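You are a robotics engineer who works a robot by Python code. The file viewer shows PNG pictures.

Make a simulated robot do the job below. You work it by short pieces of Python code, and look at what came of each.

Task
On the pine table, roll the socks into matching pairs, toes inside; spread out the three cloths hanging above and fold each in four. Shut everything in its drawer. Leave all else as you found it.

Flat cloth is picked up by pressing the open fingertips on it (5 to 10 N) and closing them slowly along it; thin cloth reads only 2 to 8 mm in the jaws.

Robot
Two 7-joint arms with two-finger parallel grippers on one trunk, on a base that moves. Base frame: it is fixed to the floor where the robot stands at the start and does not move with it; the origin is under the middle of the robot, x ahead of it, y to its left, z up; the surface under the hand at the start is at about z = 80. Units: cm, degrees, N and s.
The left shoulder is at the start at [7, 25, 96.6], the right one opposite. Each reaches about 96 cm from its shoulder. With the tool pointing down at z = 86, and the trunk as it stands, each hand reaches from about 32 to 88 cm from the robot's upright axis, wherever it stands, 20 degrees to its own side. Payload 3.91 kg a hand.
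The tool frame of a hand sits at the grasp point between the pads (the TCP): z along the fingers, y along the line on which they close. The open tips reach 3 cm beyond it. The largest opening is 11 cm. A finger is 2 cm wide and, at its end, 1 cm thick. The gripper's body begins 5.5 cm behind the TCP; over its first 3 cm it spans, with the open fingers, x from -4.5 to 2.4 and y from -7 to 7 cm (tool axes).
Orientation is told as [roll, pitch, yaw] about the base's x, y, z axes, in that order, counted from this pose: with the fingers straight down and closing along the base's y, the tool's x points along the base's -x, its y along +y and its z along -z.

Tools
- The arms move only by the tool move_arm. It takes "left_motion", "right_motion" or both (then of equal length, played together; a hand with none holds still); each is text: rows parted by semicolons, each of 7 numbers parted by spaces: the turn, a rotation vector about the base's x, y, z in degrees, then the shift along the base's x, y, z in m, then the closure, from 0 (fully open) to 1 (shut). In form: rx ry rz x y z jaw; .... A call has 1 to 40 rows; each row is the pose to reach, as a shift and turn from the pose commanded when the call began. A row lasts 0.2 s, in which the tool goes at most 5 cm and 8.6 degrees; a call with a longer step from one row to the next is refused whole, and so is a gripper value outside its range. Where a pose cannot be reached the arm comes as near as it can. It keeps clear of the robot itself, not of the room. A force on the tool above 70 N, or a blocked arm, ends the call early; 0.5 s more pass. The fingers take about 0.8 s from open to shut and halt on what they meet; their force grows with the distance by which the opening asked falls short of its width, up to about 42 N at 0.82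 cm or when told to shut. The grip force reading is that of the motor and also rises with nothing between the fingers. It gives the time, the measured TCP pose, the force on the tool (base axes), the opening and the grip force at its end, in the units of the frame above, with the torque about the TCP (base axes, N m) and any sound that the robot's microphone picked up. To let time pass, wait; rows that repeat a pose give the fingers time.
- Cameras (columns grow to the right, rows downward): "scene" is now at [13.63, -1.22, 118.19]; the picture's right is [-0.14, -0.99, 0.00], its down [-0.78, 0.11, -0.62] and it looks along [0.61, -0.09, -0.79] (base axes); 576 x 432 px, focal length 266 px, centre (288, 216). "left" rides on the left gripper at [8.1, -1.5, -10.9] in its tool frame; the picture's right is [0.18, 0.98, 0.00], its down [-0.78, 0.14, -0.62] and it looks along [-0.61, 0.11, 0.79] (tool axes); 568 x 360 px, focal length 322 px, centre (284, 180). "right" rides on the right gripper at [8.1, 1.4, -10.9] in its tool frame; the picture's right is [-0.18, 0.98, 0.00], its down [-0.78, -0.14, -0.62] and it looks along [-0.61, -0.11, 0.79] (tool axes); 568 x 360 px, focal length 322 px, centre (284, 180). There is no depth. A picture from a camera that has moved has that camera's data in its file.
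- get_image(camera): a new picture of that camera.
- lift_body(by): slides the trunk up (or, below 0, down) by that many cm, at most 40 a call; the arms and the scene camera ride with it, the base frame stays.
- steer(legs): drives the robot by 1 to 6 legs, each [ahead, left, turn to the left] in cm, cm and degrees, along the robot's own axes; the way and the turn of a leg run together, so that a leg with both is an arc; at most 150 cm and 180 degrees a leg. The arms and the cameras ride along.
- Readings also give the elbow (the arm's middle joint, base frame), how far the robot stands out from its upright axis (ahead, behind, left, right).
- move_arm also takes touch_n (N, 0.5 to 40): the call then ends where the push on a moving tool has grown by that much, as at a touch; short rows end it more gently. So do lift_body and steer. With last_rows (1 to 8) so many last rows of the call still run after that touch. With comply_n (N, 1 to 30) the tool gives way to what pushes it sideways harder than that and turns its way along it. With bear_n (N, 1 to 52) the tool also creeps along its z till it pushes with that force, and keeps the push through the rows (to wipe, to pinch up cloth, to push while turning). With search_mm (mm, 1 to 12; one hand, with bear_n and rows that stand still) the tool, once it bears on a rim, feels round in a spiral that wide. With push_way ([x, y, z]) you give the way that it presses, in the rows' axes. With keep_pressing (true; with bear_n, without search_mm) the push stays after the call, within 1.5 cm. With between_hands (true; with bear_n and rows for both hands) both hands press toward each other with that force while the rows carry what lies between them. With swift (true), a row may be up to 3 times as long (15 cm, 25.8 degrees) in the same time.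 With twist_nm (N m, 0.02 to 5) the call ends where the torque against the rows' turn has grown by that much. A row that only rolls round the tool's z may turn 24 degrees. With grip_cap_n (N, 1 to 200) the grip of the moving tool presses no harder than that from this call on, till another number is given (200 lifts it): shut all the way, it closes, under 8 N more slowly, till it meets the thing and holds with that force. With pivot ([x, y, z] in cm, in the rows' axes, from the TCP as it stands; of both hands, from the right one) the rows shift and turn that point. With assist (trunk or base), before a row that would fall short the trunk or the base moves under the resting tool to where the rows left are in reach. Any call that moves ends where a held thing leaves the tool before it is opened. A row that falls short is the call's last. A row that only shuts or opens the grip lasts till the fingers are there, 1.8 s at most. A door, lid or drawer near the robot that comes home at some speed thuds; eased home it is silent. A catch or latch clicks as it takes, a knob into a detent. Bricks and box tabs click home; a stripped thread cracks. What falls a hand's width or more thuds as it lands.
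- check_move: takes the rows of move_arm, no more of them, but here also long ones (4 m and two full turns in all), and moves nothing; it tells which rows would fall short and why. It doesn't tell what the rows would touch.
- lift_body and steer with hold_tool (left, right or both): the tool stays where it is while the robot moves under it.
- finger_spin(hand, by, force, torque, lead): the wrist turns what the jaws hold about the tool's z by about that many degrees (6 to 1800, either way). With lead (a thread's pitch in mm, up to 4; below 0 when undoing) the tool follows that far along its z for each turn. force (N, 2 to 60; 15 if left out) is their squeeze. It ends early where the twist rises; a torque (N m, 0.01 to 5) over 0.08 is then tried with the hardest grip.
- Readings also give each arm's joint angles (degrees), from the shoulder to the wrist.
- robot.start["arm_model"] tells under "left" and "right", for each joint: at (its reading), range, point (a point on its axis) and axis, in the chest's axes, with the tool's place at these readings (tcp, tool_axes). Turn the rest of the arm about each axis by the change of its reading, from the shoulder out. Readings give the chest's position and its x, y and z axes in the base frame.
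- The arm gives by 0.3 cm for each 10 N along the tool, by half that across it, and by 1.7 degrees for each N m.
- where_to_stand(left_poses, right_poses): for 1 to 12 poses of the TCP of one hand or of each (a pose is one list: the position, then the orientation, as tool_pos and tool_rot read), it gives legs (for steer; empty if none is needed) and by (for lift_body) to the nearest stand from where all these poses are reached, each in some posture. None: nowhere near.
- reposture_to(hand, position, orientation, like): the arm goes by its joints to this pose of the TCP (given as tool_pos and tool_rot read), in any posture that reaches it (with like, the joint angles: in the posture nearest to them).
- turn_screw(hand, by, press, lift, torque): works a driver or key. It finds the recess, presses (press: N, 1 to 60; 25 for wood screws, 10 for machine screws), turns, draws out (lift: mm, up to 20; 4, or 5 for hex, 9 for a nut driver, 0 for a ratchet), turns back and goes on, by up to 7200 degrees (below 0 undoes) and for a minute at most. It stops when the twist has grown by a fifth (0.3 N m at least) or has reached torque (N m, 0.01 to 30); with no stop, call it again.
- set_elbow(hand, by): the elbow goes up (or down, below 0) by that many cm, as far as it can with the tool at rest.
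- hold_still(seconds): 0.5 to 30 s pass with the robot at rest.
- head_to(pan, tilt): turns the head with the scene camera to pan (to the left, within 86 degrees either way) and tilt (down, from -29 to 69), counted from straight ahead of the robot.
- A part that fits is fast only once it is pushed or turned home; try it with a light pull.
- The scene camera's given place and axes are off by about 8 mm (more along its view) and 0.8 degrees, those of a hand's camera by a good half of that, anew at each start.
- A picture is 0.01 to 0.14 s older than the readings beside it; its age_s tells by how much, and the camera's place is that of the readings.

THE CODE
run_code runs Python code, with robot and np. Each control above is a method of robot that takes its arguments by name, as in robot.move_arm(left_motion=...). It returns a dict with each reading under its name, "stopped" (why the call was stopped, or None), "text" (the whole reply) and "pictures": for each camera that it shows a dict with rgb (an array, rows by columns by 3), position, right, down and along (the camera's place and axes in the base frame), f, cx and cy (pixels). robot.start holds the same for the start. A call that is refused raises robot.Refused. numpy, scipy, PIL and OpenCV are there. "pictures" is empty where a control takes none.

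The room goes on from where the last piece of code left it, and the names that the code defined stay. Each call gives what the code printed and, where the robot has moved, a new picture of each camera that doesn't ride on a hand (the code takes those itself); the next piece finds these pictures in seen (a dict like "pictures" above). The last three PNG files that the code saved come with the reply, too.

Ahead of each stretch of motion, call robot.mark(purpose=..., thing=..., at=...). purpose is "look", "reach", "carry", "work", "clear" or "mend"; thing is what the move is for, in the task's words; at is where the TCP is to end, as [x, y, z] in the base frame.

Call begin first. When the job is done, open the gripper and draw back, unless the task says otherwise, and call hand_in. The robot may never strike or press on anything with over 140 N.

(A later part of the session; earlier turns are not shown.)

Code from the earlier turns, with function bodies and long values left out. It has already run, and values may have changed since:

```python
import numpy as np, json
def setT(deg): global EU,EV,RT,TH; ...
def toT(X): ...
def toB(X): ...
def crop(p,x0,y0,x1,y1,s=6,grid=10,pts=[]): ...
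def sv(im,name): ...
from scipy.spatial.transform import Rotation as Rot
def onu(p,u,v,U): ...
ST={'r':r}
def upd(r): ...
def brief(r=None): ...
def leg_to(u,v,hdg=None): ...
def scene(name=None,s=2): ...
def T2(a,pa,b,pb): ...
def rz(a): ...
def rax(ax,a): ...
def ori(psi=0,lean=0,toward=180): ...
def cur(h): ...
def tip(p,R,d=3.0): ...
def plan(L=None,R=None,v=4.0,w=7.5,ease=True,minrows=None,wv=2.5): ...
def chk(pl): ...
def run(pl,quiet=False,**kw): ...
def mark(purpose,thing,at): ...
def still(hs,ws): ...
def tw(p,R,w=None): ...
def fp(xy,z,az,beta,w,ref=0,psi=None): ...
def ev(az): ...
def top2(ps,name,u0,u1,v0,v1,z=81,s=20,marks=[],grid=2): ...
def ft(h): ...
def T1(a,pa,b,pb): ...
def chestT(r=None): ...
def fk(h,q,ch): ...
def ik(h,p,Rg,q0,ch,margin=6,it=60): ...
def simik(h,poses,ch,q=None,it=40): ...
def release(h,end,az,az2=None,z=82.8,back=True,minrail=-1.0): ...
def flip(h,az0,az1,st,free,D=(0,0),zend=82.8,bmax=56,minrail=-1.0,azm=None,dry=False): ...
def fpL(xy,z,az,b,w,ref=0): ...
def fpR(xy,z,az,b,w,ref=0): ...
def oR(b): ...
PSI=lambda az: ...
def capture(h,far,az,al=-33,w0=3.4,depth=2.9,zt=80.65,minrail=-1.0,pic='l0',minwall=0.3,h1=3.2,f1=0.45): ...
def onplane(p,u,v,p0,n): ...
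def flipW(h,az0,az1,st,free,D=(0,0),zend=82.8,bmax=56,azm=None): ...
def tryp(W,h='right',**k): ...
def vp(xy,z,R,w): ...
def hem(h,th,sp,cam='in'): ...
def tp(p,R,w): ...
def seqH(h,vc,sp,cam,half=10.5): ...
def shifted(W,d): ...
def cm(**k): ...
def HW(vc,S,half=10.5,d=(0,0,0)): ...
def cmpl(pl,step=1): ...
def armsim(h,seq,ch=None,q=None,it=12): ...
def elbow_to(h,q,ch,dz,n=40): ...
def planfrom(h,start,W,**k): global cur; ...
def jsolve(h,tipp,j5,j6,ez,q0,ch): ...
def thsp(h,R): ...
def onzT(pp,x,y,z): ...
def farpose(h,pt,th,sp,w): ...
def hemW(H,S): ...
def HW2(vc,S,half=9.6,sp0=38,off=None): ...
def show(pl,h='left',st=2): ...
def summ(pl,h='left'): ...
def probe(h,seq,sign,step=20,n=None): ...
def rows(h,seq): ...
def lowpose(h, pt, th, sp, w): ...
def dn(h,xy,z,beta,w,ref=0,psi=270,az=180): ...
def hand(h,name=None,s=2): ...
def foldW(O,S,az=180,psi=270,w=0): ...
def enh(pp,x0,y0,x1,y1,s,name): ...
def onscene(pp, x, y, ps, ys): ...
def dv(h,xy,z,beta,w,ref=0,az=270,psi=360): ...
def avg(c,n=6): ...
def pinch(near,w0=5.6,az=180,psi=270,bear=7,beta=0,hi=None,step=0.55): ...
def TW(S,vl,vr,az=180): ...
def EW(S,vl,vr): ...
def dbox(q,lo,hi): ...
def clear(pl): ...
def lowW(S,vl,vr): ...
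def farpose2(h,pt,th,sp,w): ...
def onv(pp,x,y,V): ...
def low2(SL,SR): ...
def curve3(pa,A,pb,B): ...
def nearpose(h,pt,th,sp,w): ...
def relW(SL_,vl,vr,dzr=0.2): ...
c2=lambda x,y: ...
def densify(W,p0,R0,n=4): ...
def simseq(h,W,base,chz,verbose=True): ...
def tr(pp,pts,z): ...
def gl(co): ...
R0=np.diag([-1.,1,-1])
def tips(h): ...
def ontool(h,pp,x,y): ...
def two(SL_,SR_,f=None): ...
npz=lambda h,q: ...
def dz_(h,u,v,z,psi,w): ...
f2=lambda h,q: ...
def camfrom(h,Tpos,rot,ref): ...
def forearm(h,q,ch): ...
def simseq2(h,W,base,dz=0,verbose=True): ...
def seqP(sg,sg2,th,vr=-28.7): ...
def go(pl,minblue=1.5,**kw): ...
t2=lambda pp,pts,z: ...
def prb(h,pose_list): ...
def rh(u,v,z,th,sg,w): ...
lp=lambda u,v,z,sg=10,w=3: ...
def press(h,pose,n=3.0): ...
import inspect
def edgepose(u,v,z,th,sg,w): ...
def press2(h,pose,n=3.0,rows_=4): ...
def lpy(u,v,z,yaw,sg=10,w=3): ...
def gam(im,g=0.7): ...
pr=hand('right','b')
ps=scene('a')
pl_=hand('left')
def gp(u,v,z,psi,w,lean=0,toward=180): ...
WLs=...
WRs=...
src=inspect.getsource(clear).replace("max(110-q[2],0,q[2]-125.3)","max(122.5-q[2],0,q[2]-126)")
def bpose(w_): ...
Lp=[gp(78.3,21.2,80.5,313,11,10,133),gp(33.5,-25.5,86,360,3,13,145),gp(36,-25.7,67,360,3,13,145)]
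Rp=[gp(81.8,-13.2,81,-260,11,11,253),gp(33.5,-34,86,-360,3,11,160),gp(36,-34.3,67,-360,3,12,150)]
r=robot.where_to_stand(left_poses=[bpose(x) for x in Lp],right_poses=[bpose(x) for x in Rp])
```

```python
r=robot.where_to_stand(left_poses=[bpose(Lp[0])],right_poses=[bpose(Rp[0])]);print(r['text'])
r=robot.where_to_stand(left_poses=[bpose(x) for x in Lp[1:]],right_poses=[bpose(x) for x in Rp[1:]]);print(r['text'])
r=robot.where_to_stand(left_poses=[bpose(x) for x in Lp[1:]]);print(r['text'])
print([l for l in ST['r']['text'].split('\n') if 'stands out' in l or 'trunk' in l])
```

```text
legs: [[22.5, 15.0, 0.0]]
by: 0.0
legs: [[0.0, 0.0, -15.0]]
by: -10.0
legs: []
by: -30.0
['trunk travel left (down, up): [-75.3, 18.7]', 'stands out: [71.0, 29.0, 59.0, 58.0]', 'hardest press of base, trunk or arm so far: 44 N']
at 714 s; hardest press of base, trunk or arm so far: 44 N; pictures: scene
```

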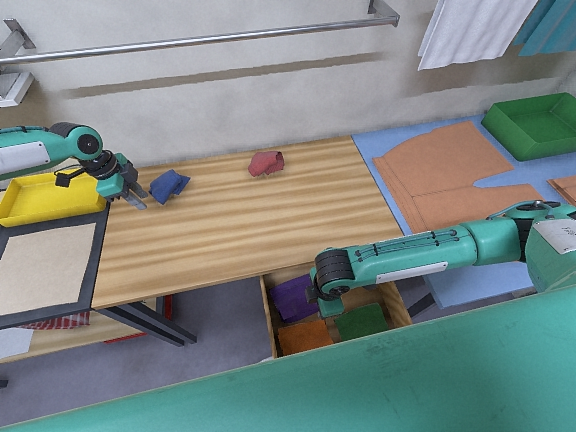

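```python
def chk_from(h,W,base,dz=0):
    bx=toT(np.r_[ST['r']['robot x, y, heading'][:2],0]);d=np.array([base[0]-bx[0],base[1]-bx[1],dz])
    seq=[(w_[0]-d,w_[1],w_[2]) for w_ in W]
    return robot.check_move(**{h+'_motion':rows(h,seq)})['text'][:230]
for base,dz in (((4,-3),0),((5,-1),0),((6,0),0),((4,-3),-6),((4,-3),-10),((2,-3),-12)):
    print(base,dz,'R',chk_from('right',WRs[:5],base,dz));print('    L',chk_from('left',WLs[:3],base,dz))
for base,dz in (((-4,-14),0),((-4,-14),-8),((-4,-10),-8),((4,-3),-10),((-6,-18),-8)):
    print(base,dz,'L',chk_from('left',WLs[3:4]+Lp[1:],base,dz));print('    R',chk_from('right',WRs[5:],base,dz))
```

```text
(4, -3) 0 R every row is in reach
    L every row is in reach
(5, -1) 0 R every row is in reach
    L every row is in reach
(6, 0) 0 R every row is in reach
    L every row is in reach
(4, -3) -6 R every row is in reach
    L every row is in reach
(4, -3) -10 R every row is in reach
    L every row is in reach
(2, -3) -12 R every row is in reach
    L every row is in reach
(-4, -14) 0 L left hand would fall short: row 2, 3 (row 2: the arm would meet the other arm; short by 4.3 cm and 2.0 degrees; the last pose is in reach with the trunk moved by 5.0 cm; with assist the robot looks for a place from which the rows 
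    R every row is in reach
(-4, -14) -8 L left hand would fall short: row 2, 3 (row 2: the arm would meet the other arm; short by 3.4 cm and 2.0 degrees; the last pose is in reach with the trunk moved by 15.0 cm; with assist the robot looks for a place from which the rows
    R every row is in reach
(-4, -10) -8 L left hand would fall short: row 2, 3 (row 2: the arm would meet the other arm; short by 5.8 cm and 3.0 degrees; the last pose is in reach with the trunk moved by -20.0 cm; with assist the robot looks for a place from which the row
    R every row is in reach
(4, -3) -10 L left hand would fall short: row 2, 3 (row 2: the arm would meet the other arm; short by 15.0 cm and 7.0 degrees; the last pose is in reach with the trunk moved by -30.0 cm; with assist the robot looks for a place from which the ro
    R right hand would fall short: row 2, 3 (row 2: joint 4 at its end (1 is at the shoulder); short by 6.6 cm and 15.0 degrees; another posture of the arm reaches the last pose; with assist the robot looks for a place from which the ro
(-6, -18) -8 L every row is in reach
    R every row is in reach
at 714 s; hardest press of base, trunk or arm so far: 44 N; pictures: scene
```

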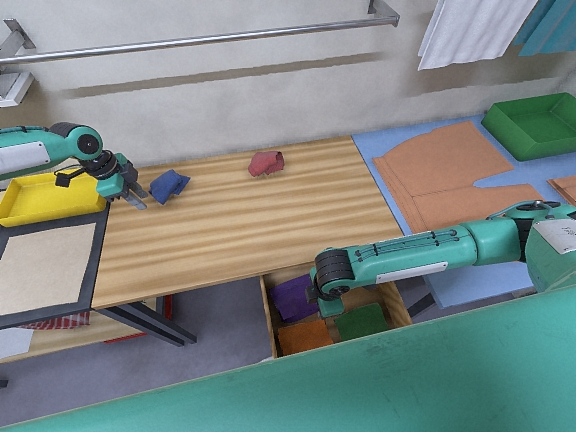

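```python
WR=[gp(31,-17,86.5,-270,5,3,270),gp(43,-16.5,90,-268,7,6,240),gp(67.5,-15,89.5,-261,11,10,250)]
WL=[gp(63,23.3,92,278,5,10,100),gp(64.5,22.8,91,288,7.5,10,112),gp(67,21.7,89.3,308,11,10,130)]
pl=plan(L=WL,R=WR)
mark('reach','sock rolls',gp(81.8,-13.2,81,-260,11,11,253)[0])
r=go(pl,quiet=True)
r=upd(robot.steer(legs=[leg_to(4.5,-2)]));brief()
print(toT(np.r_[ST['r']['robot x, y, heading'][:2],0]))
ps=scene('a');pr=hand('right','b');pl_=hand('left','c')
```

```text
blue 21.5
{'left': {'wall': 16.2, 'table': 17.0, 'rail': 11.1, 'n': 13.0, 'elbow': 128.9}, 'right': {'wall': 16.2, 'table': 10.7, 'rail': 10.1, 'n': 13.0, 'elbow': 110.2}}
t 719.0 stopped None base [4.74, -1.39, 16.8] chest z 131.77
  left T [73.9  23.35 92.37] rot [0.4, -9.6, -35.1] F [0.25 1.18 0.2 ] w 10.78 g 0.1 q [86.9, 35.8, -117.3, 75.7, 97.1, -51.5, -13.7] elbT [ 44.83  44.69 129.1 ]
  right T [ 74.67 -14.17  92.45] rot [-4.9, -8.8, 115.9] F [ 0.51 -0.05  1.  ] w 10.75 g 0.0 q [65.5, 24.0, -78.8, 69.5, 73.1, -73.7, -55.1] elbT [ 45.61 -41.77 116.71]
  | hardest press of base, trunk or arm so far: 44 N | stops so far: 2, the hardest at 72 N
[ 4.14 -2.69  0.  ]
at 719 s; hardest press of base, trunk or arm so far: 44 N; pictures: scene, a.png, b.png, c.png
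```

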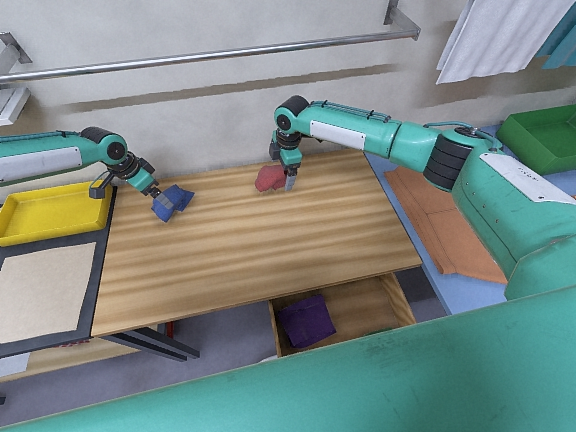

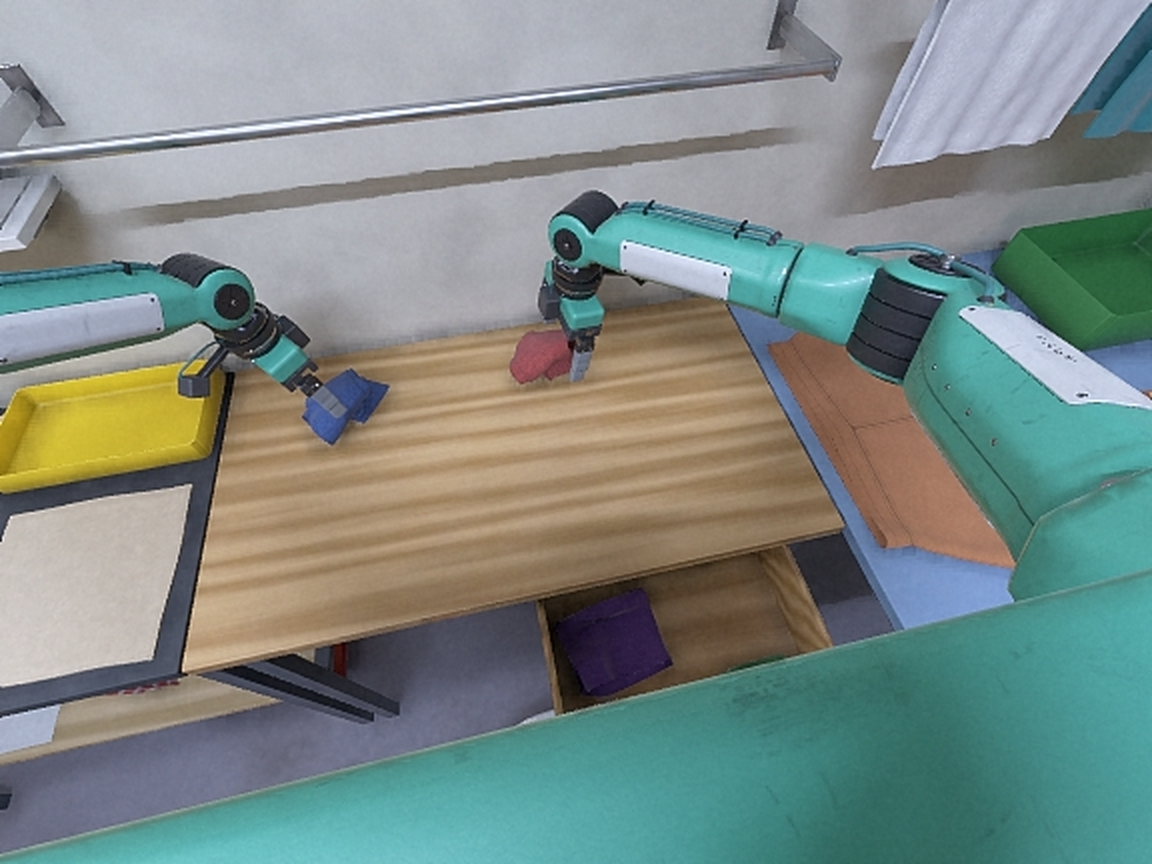

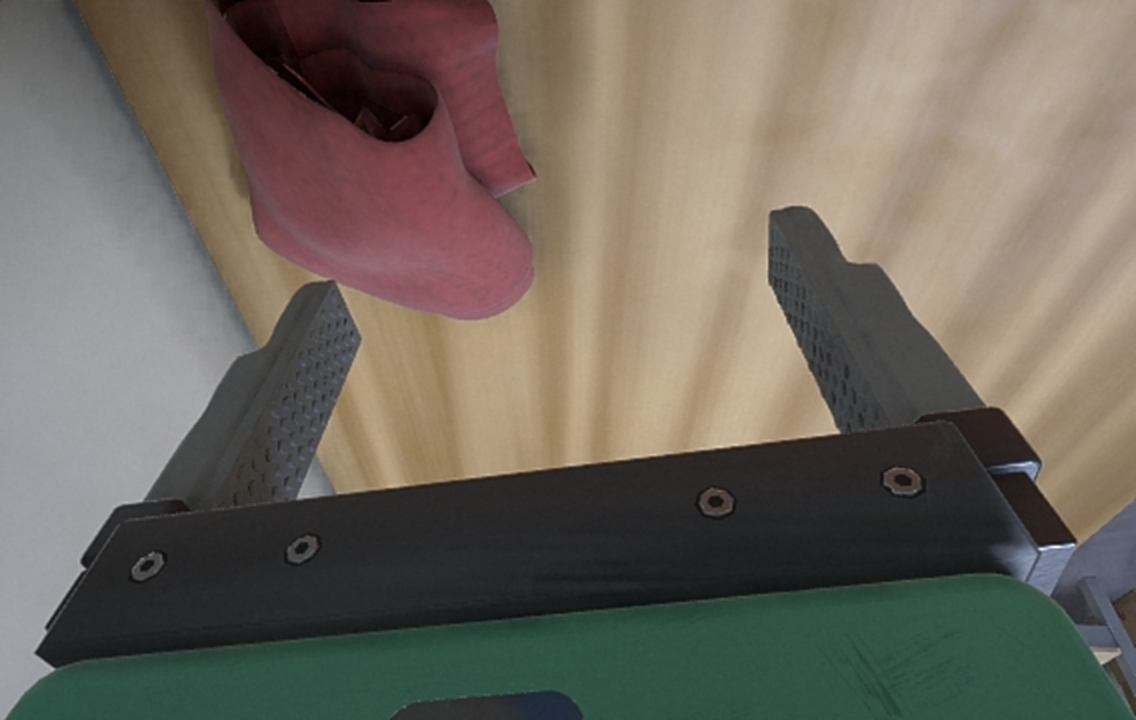

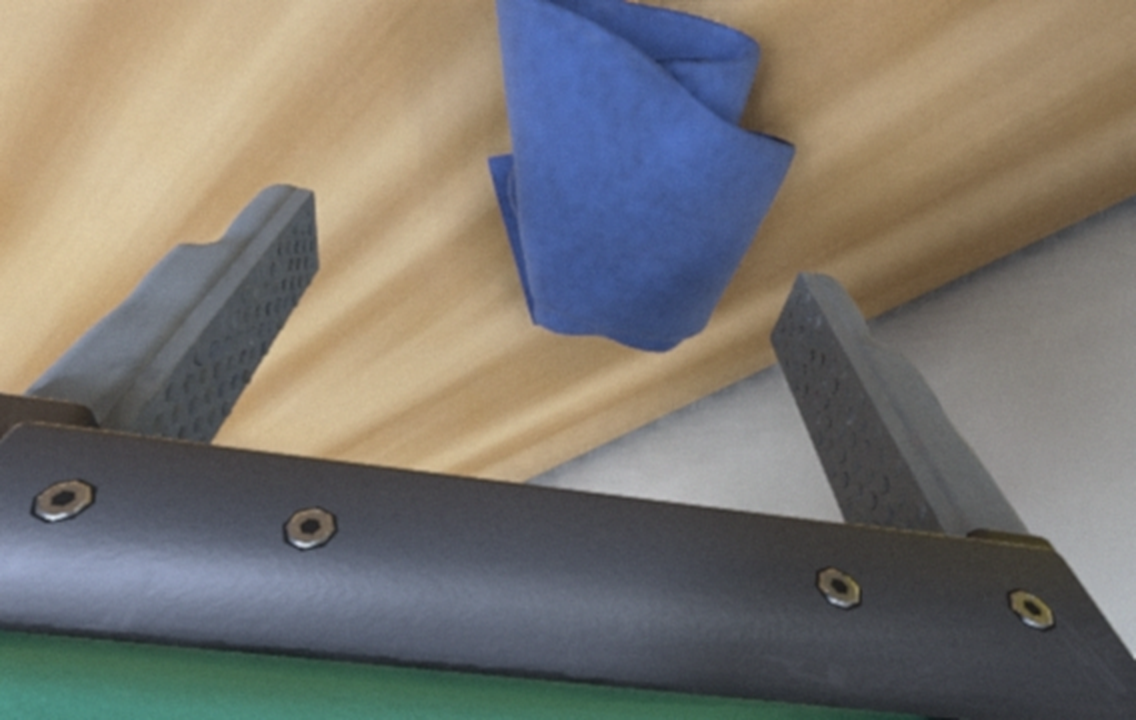

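```python
def fing(u,v,az,w=11):
    n=np.array([np.cos(np.radians(az)),np.sin(np.radians(az))]);a=np.array([-n[1],n[0]]);c=np.array([u,v])
    return [c+s*n*w/2+t*a for s in(1,-1) for t in(-1,0,1)]
top2([pr,ps],'a',72,92,-24,-2,z=81.5,s=24,grid=2,marks=fing(82,-13.5,8))
top2([pl_,ps],'b',68,90,10,32,z=81.5,s=24,grid=2,marks=fing(78.3,21.2,43))
for nm,(x,y,z) in dict(cuffL=(536,178,80.4),cuffR=(495,15,80.4),far1=(215,60,82.5),far2=(255,230,82),heel=(533,265,82.5),heel2=(470,318,82.5),inner=(437,100,83)).items(): print(nm,onzT(pr,x,y,z))
for nm,(x,y,z) in dict(cuffN=(488,157,80.3),cuffF=(532,322,80.3),farL=(795,147,81.5),farR=(705,325,82),near1=(498,3,82),inner=(758,45,81.5)).items(): print(nm,onzT(pl_,x,y,z))
```

```text
cuffL [ 76.04 -11.06  80.4 ]
cuffR [ 77.04 -16.76  80.4 ]
far1 [ 85.35 -16.32  82.5 ]
far2 [86.8  -9.76 82.  ]
heel [76.12 -8.61 82.5 ]
heel2 [78.9  -5.78 82.5 ]
inner [ 78.64 -15.29  83.  ]
cuffN [74.06 19.24 80.3 ]
cuffF [81.39 14.54 80.3 ]
farL [80.29 28.11 81.5 ]
farR [85.21 21.35 82.  ]
near1 [70.26 23.87 82.  ]
inner [76.42 28.84 81.5 ]
at 719 s; hardest press of base, trunk or arm so far: 44 N; pictures: a.png, b.png
```

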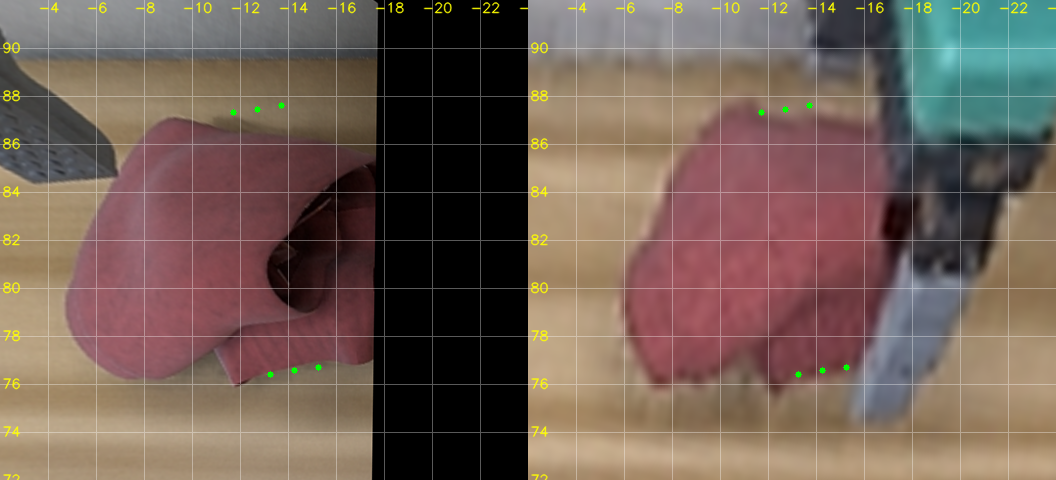

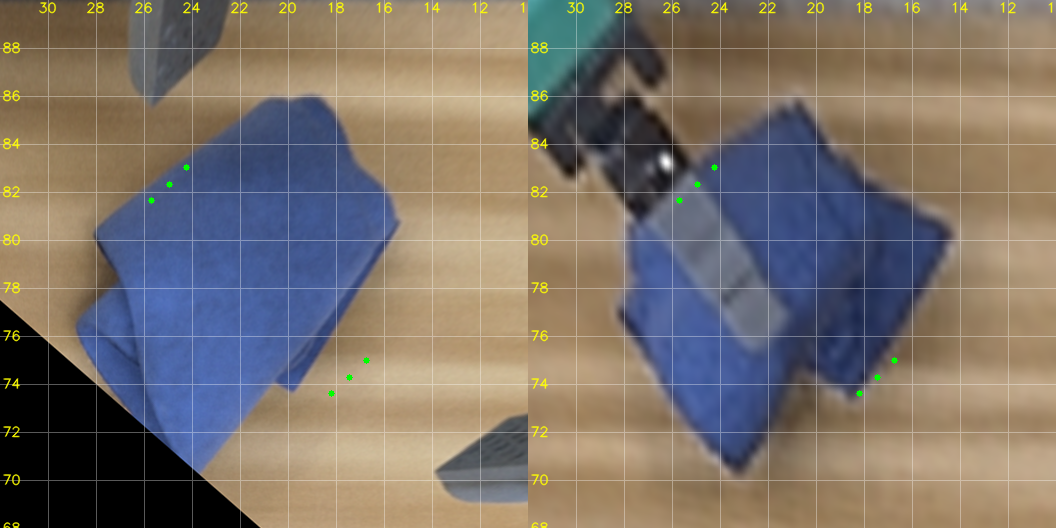

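```python
BL=lambda z,w:gp(79.4,20.75,z,313,w,10,133)
RD=lambda z,w:gp(81.3,-12.9,z,-270,w,10,262)
WL=[gp(78.6,21.3,87.5,313,11,10,133),BL(83.3,11)]
WR=[gp(80.6,-13.3,87.8,-269,11,10,260),RD(83.5,11)]
pl=plan(L=WL,R=WR,v=2.6)
r=go(pl)
ps=scene('a');pr=hand('right','b');pl_=hand('left','c')
```

```text
blue 30.3
{'left': {'wall': 4.0, 'table': 11.3, 'rail': 6.8, 'n': 6.0, 'elbow': 123.2}, 'right': {'wall': 2.4, 'table': 11.3, 'rail': 6.3, 'n': 6.0, 'elbow': 115.5}}
t 721.4 stopped None base [4.73, -1.39, 16.8] chest z 131.83
  left T [79.06 21.1  86.16] rot [0.0, -10.1, -30.0] F [0.5  1.31 0.7 ] w 10.78 g 0.1 q [78.4, 25.2, -114.4, 55.5, 101.7, -50.0, -18.4] elbT [ 47.55  38.04 123.62]
  right T [ 81.26 -13.41  86.5 ] rot [-1.3, -9.8, 106.8] F [0.57 0.14 0.5 ] w 10.75 g 0.0 q [64.9, 8.9, -76.0, 36.6, 75.7, -70.1, -65.0] elbT [ 47.75 -31.55 115.4 ]
  | left joints allow a turn about the tool's z of: [150.0, -200.0] | right joints allow a turn about the tool's z of: [240.0, -100.0] | hardest press of base, trunk or arm so far: 44 N | stops so far: 2, the hardest at 72 N
at 721 s; hardest press of base, trunk or arm so far: 44 N; pictures: scene, a.png, b.png, c.png
```

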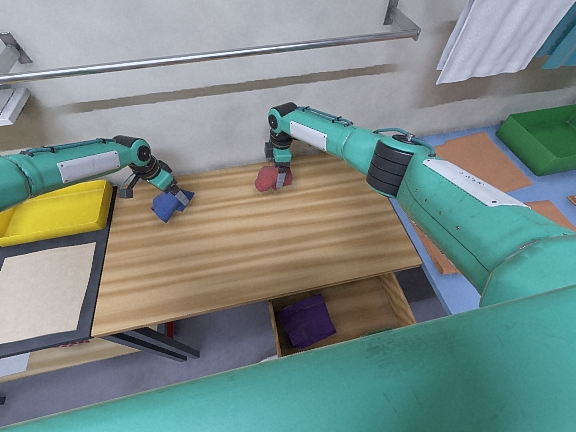

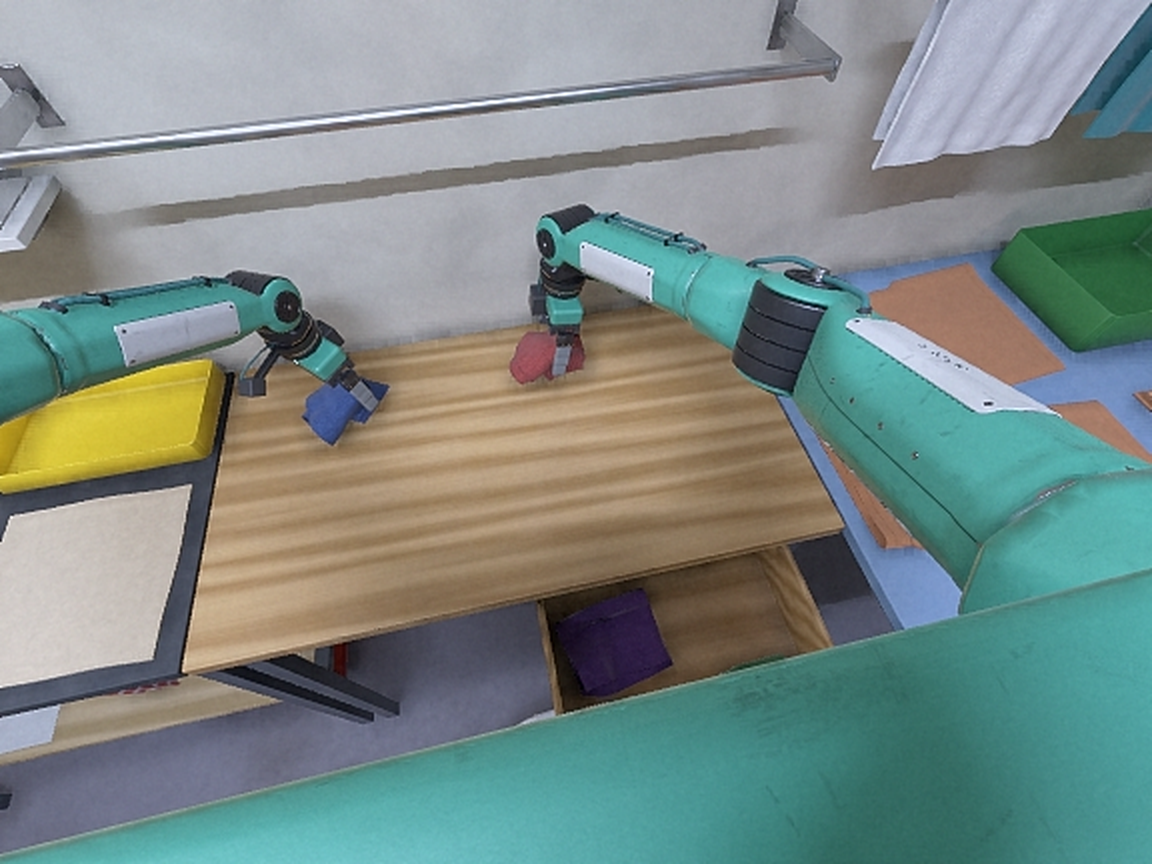

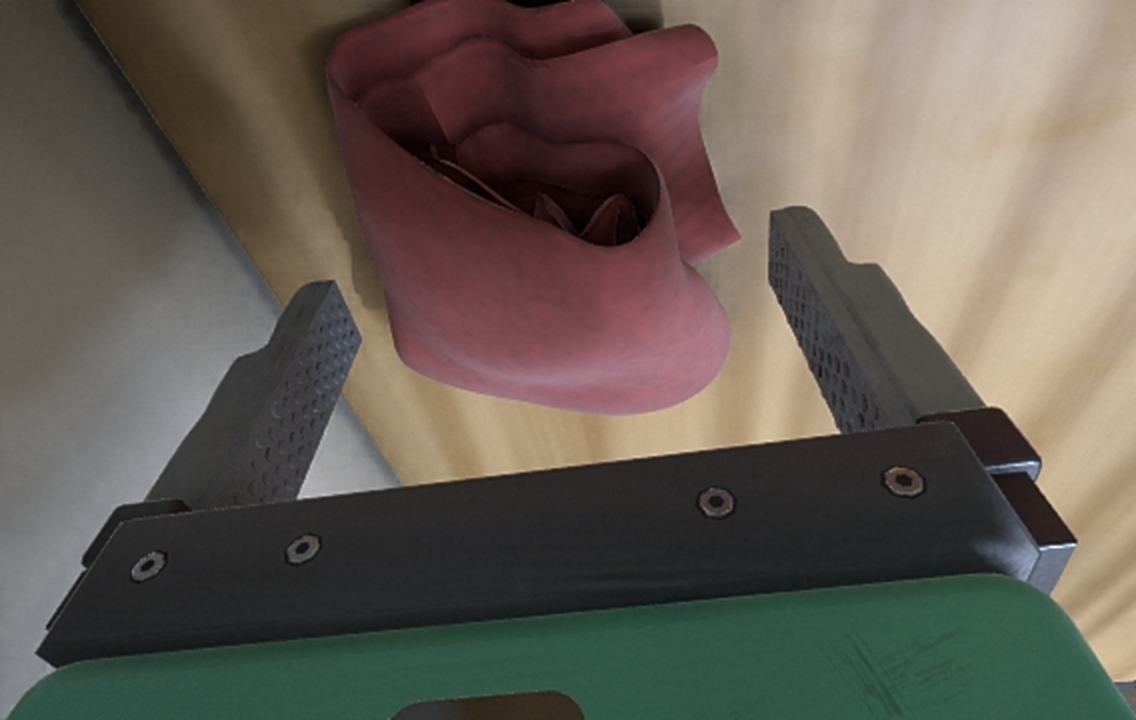

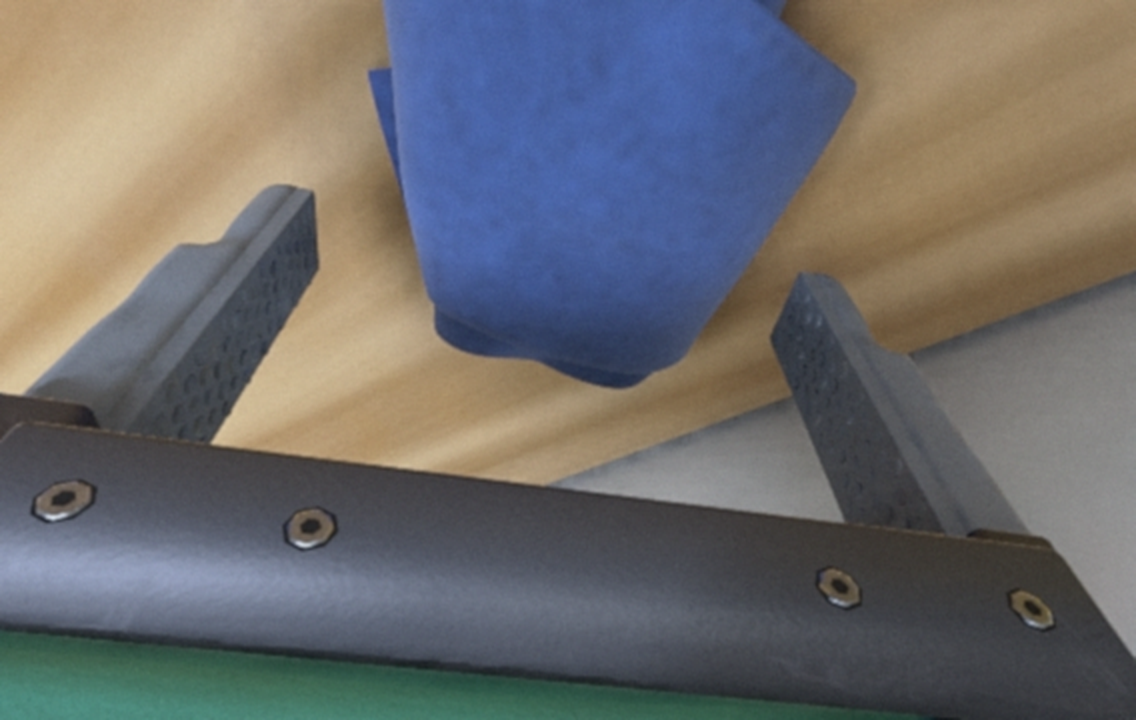

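```python
RD=lambda z,w:gp(81.3,-12.6,z,-270,w,10,262)
pl=plan(L=[BL(80.6,11)],R=[RD(80.75,11)],v=1.0)
r=go(pl,touch_n=5)
print(ft('left'),ft('right'))
ps=scene();pr=hand('right','b');pl_=hand('left','c')
```

```text
blue 31.7
{'left': {'wall': 4.0, 'table': 8.6, 'rail': 12.9, 'n': 4.0, 'elbow': 121.3}, 'right': {'wall': 2.4, 'table': 8.5, 'rail': 12.6, 'n': 4.0, 'elbow': 114.6}}
t 723.7 stopped None base [4.73, -1.39, 16.8] chest z 131.83
  left T [79.04 21.12 83.54] rot [-0.1, -10.1, -30.5] F [0.57 1.19 0.2 ] w 10.78 g 0.0 q [75.2, 23.6, -113.2, 51.5, 101.8, -49.2, -21.1] elbT [ 47.46  37.02 121.6 ]
  right T [ 81.17 -13.15  83.67] rot [-1.3, -9.8, 106.7] F [0.87 0.47 0.2 ] w 10.75 g 0.0 q [63.4, 5.8, -75.4, 30.1, 75.4, -67.6, -68.4] elbT [ 47.46 -29.39 114.4 ]
  | left joints allow a turn about the tool's z of: [150.0, -200.0] | right joints allow a turn about the tool's z of: [240.0, -100.0] | hardest press of base, trunk or arm so far: 44 N | stops so far: 2, the hardest at 72 N
[79.4  20.73 80.59] [ 81.23 -12.64  80.71]
at 724 s; hardest press of base, trunk or arm so far: 44 N; pictures: scene, b.png, c.png
```

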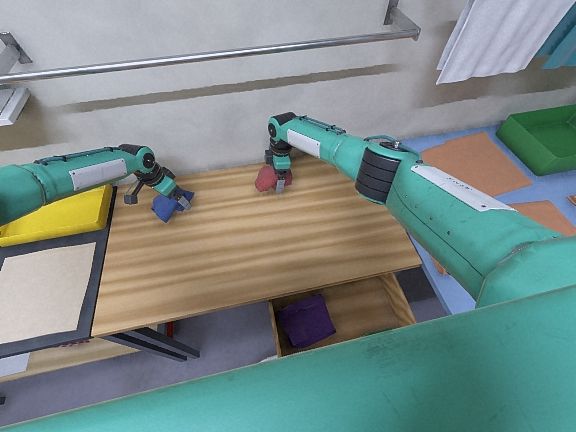

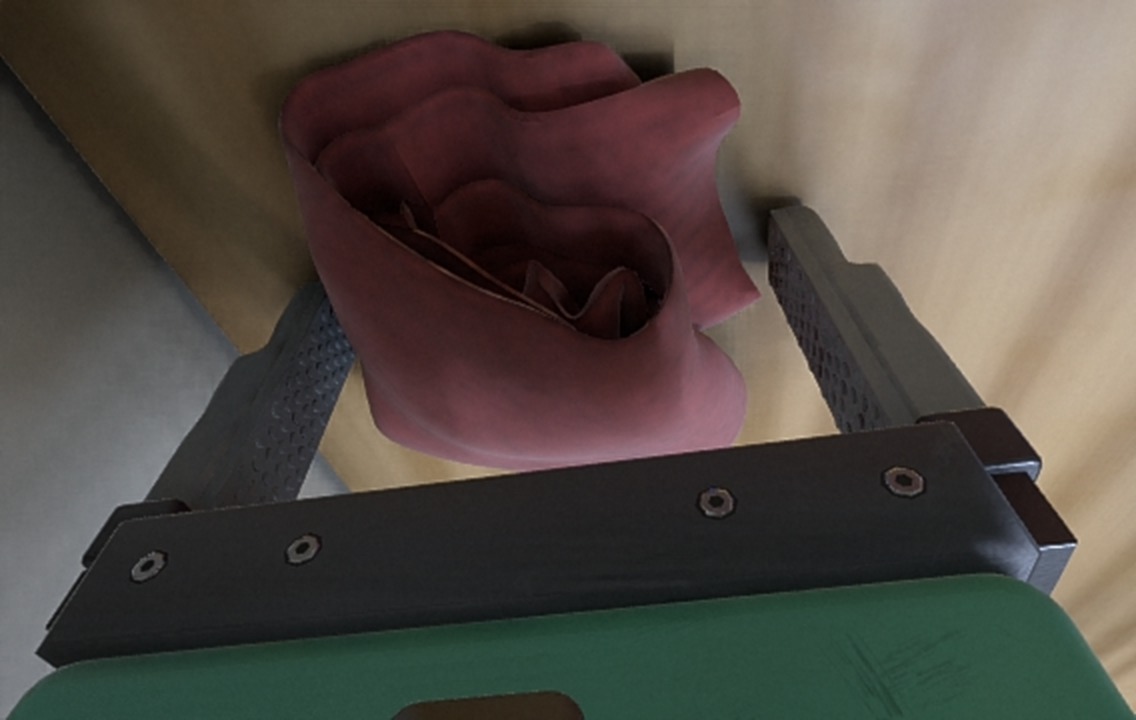

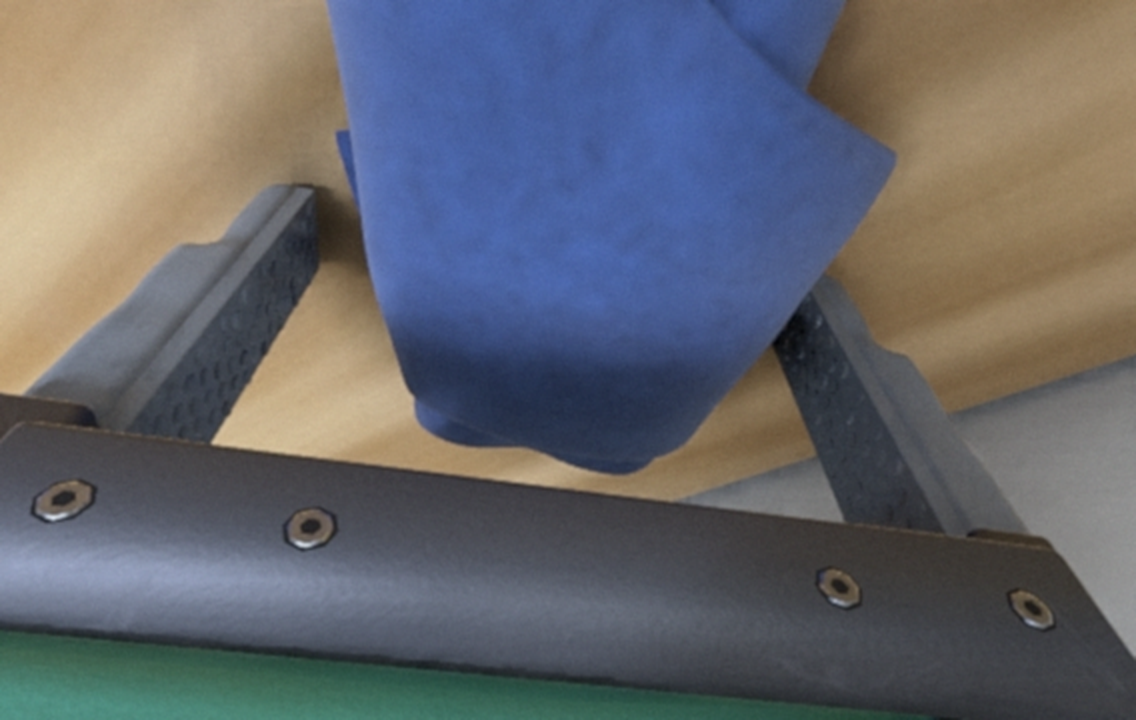

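```python
pl=plan(L=[BL(80.35,11)],R=[RD(80.45,11)],minrows=[2],ease=False)
r=go(pl,touch_n=2.5,quiet=True);print(r['stopped'],r['left_contact_force'],r['right_contact_force'],ft('left'),ft('right'))
zl,zr=ft('left')[2],ft('right')[2]
if r['left_contact_force'][2]>2.5: zl+=0.06
if r['right_contact_force'][2]>2.5: zr+=0.06
pl=plan(L=[BL(zl,3.0)],R=[RD(zr,3.0)],wv=1.0,ease=False)
r=go(pl)
ps=scene('a');pr=hand('right','b');pl_=hand('left','c')
```

```text
blue 31.7
{'left': {'wall': 4.0, 'table': 8.3, 'rail': 15.2, 'n': 2.0, 'elbow': 121.0}, 'right': {'wall': 2.4, 'table': 8.2, 'rail': 15.1, 'n': 2.0, 'elbow': 114.4}}
t 724.8 stopped stopped in row 2 (right hand): the force on the tool changed by as much as was asked; the commanded pose now lies on the row's line, as far along as the tool got base [4.73, -1.39, 16.8] chest z 131.83
  left T [79.12 21.17 83.4 ] rot [-0.1, -9.9, -30.5] F [0.37 1.25 0.3 ] w 10.78 g 0.1 q [75.1, 23.3, -113.2, 51.0, 101.7, -49.3, -21.3] elbT [ 47.5   36.89 121.38]
  right T [ 81.23 -13.17  83.54] rot [-1.2, -10.0, 106.8] F [ 0.86 -0.26  0.6 ] w 10.75 g 0.1 q [63.4, 5.4, -75.1, 29.2, 75.6, -67.5, -69.2] elbT [ 47.55 -29.08 114.41]
  | left joints allow a turn about the tool's z of: [150.0, -200.0] | right joints allow a turn about the tool's z of: [240.0, -100.0] | hardest press of base, trunk or arm so far: 44 N | stops so far: 2, the hardest at 72 N | stopped in row 2 (right hand): the force on the tool changed by as much as was asked; the commanded pose now lies on the row's line, as far along as the tool got
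stopped in row 2 (right hand): the force on the tool changed by as much as was asked; the commanded pose now lies on the row's line, as far along as the tool got [0.0, 1.3, 0.3] [0.9, 0.0, 0.6] [79.47 20.78 80.44] [ 81.29 -12.65  80.59]
blue 31.7
{'left': {'wall': 3.9, 'table': 8.4, 'rail': 15.2, 'n': 8.0, 'elbow': 121.0}, 'right': {'wall': 2.4, 'table': 8.4, 'rail': 15.1, 'n': 8.0, 'elbow': 114.5}}
t 728.5 stopped None base [4.73, -1.39, 16.8] chest z 131.84
  left T [79.02 21.14 83.41] rot [0.1, -9.9, -30.1] F [0.15 1.21 1.4 ] w 2.9 g 3.4 q [75.1, 23.5, -113.2, 51.4, 101.2, -49.2, -20.3] elbT [ 47.4   36.92 121.51]
  right T [ 81.28 -13.14  83.54] rot [-1.7, -9.9, 107.0] F [1.   0.54 2.2 ] w 2.9 g 4.0 q [63.3, 5.4, -75.0, 29.4, 75.3, -67.2, -69.2] elbT [ 47.52 -29.18 114.39]
  | left joints allow a turn about the tool's z of: [150.0, -200.0] | right joints allow a turn about the tool's z of: [240.0, -100.0] | hardest press of base, trunk or arm so far: 44 N | stops so far: 2, the hardest at 72 N
at 729 s; hardest press of base, trunk or arm so far: 44 N; pictures: scene, a.png, b.png, c.png
```

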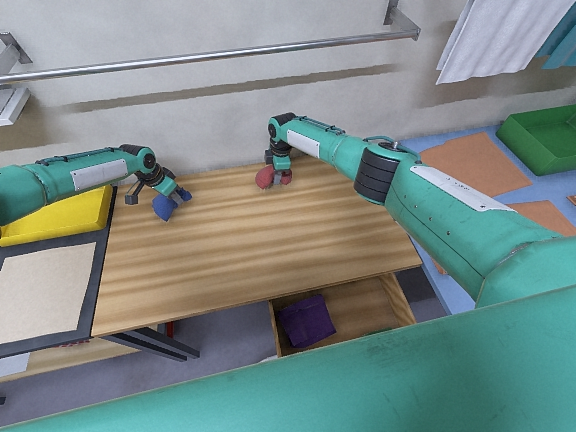

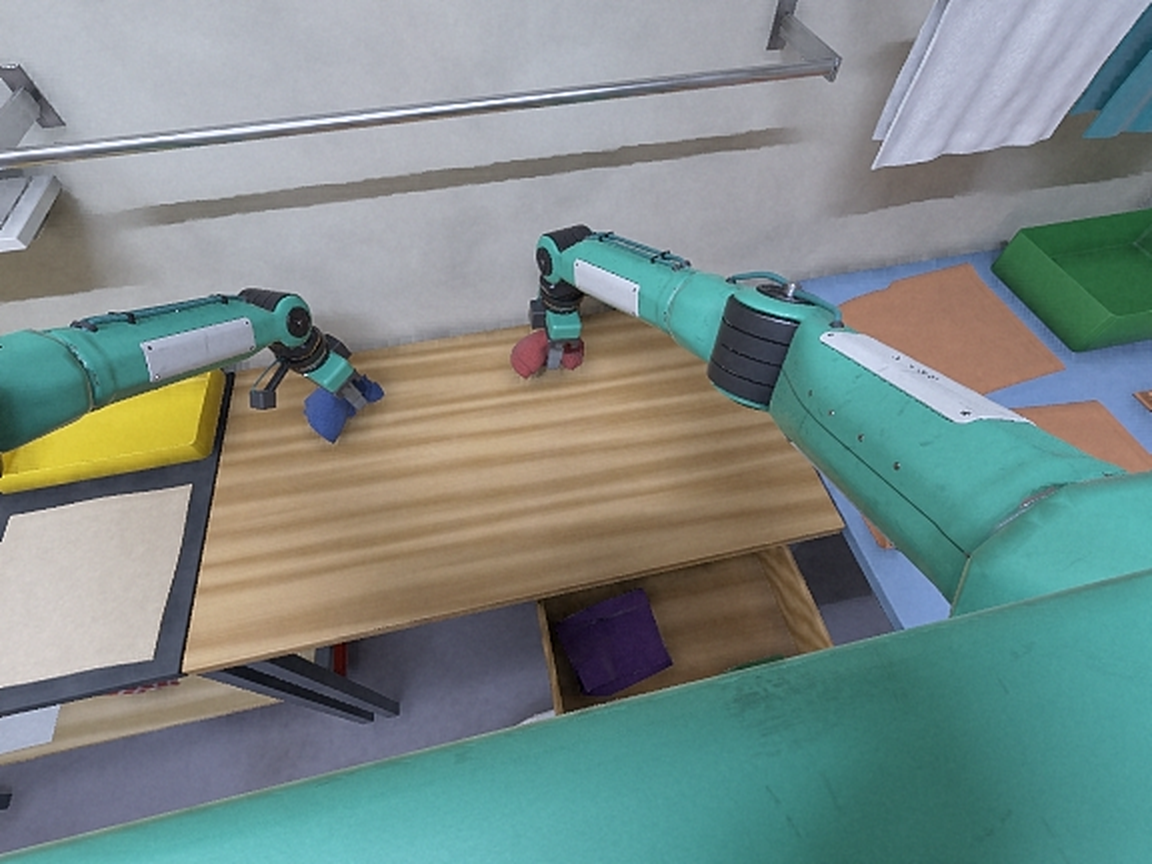

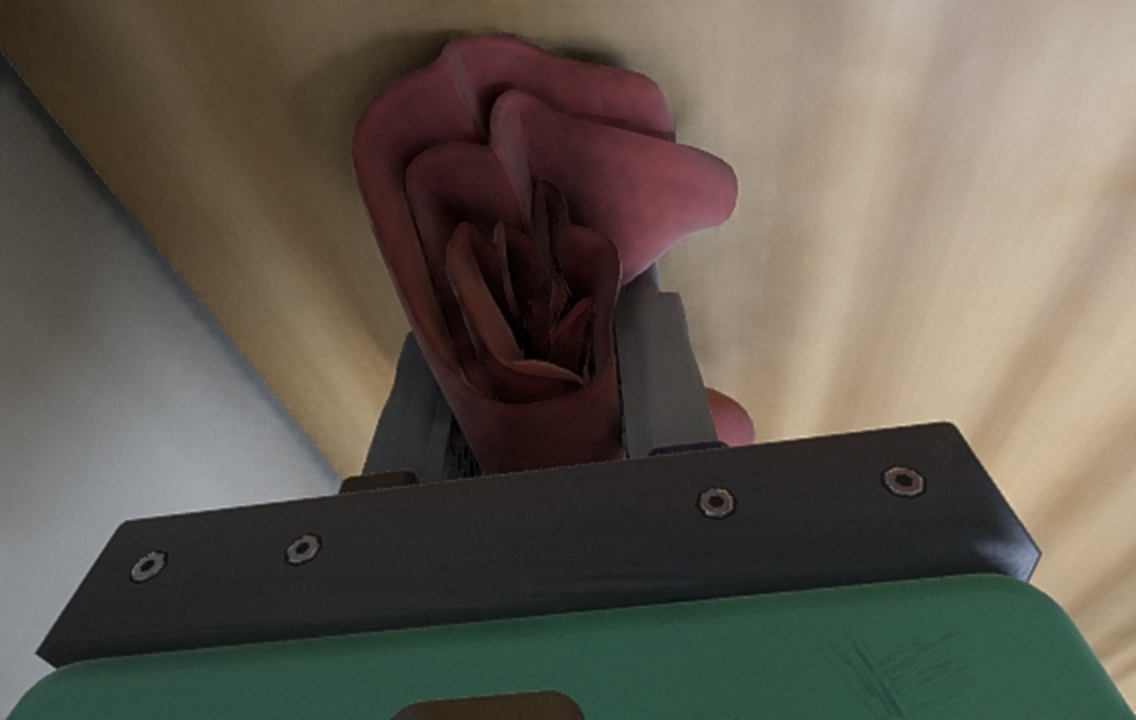

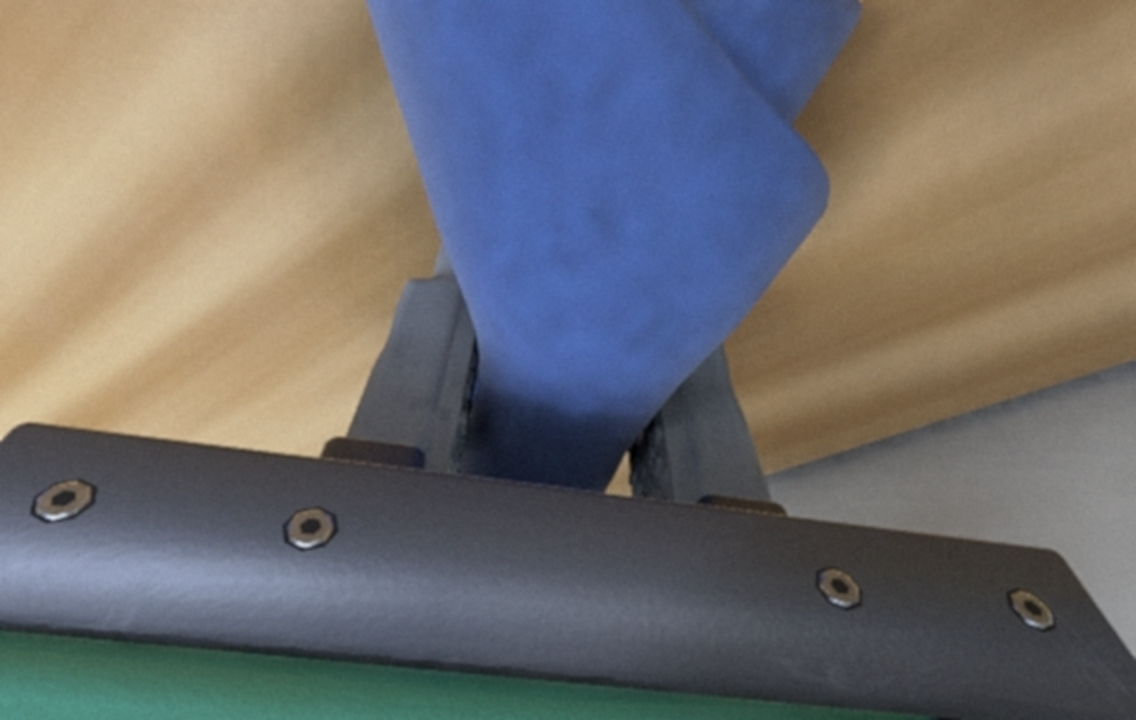

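```python
WL=[gp(79,20.7,84,313,3,10,133),gp(75,19,88,320,3,10,138),gp(62,12,89,345,3,11,145)]
WR=[gp(81,-12.7,84.2,-270,3,10,262),gp(76,-13.8,88.3,-279,3,10,250),gp(49,-19.7,89,-350,3,11,170)]
pl=plan(L=WL,R=WR,v=3.2,w=6,minrows=[2,1,1])
print(summ(pl,'right'),summ(pl,'left'))
mark('carry','sock rolls',gp(36,-34.3,67,-360,3,12,150)[0])
r=go(pl)
ps=scene('a');pr=hand('right','b');pl_=hand('left','c')
```

```text
end q [ 44.  45. -75. 123.  43. -90.  63.] elb 111..116 j5 43..75 maxstep 15 err 0.0 end q [  90.   33. -123.  101.   74.  -49.   60.] elb 122..131 j5 74..102 maxstep 11 err 0.0
blue 23.6
{'left': {'wall': 4.0, 'table': 9.3, 'rail': 8.5, 'n': 17.0, 'elbow': 121.7}, 'right': {'wall': 2.4, 'table': 9.3, 'rail': 7.6, 'n': 17.0, 'elbow': 110.9}}
t 733.1 stopped None base [4.73, -1.39, 16.8] chest z 131.82
  left T [61.52 12.21 91.99] rot [-3.6, -10.5, 1.9] F [ 0.66  1.16 -0.3 ] w 2.85 g 1.9 q [89.5, 33.2, -122.2, 101.7, 73.3, -49.7, 60.8] elbT [ 45.86  43.25 130.5 ]
  right T [ 48.41 -19.48  91.88] rot [-3.8, -10.5, 27.1] F [ 0.49 -0.46  0.4 ] w 2.85 g 2.3 q [42.9, 44.4, -73.4, 123.6, 41.8, -91.0, 63.0] elbT [ 32.28 -53.85 110.29]
  | left joints allow a turn about the tool's z of: [230.0, -120.0] | right joints allow a turn about the tool's z of: [180.0, -270.0] | hardest press of base, trunk or arm so far: 44 N | stops so far: 2, the hardest at 72 N
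at 733 s; hardest press of base, trunk or arm so far: 44 N; pictures: scene, a.png, b.png, c.png
```

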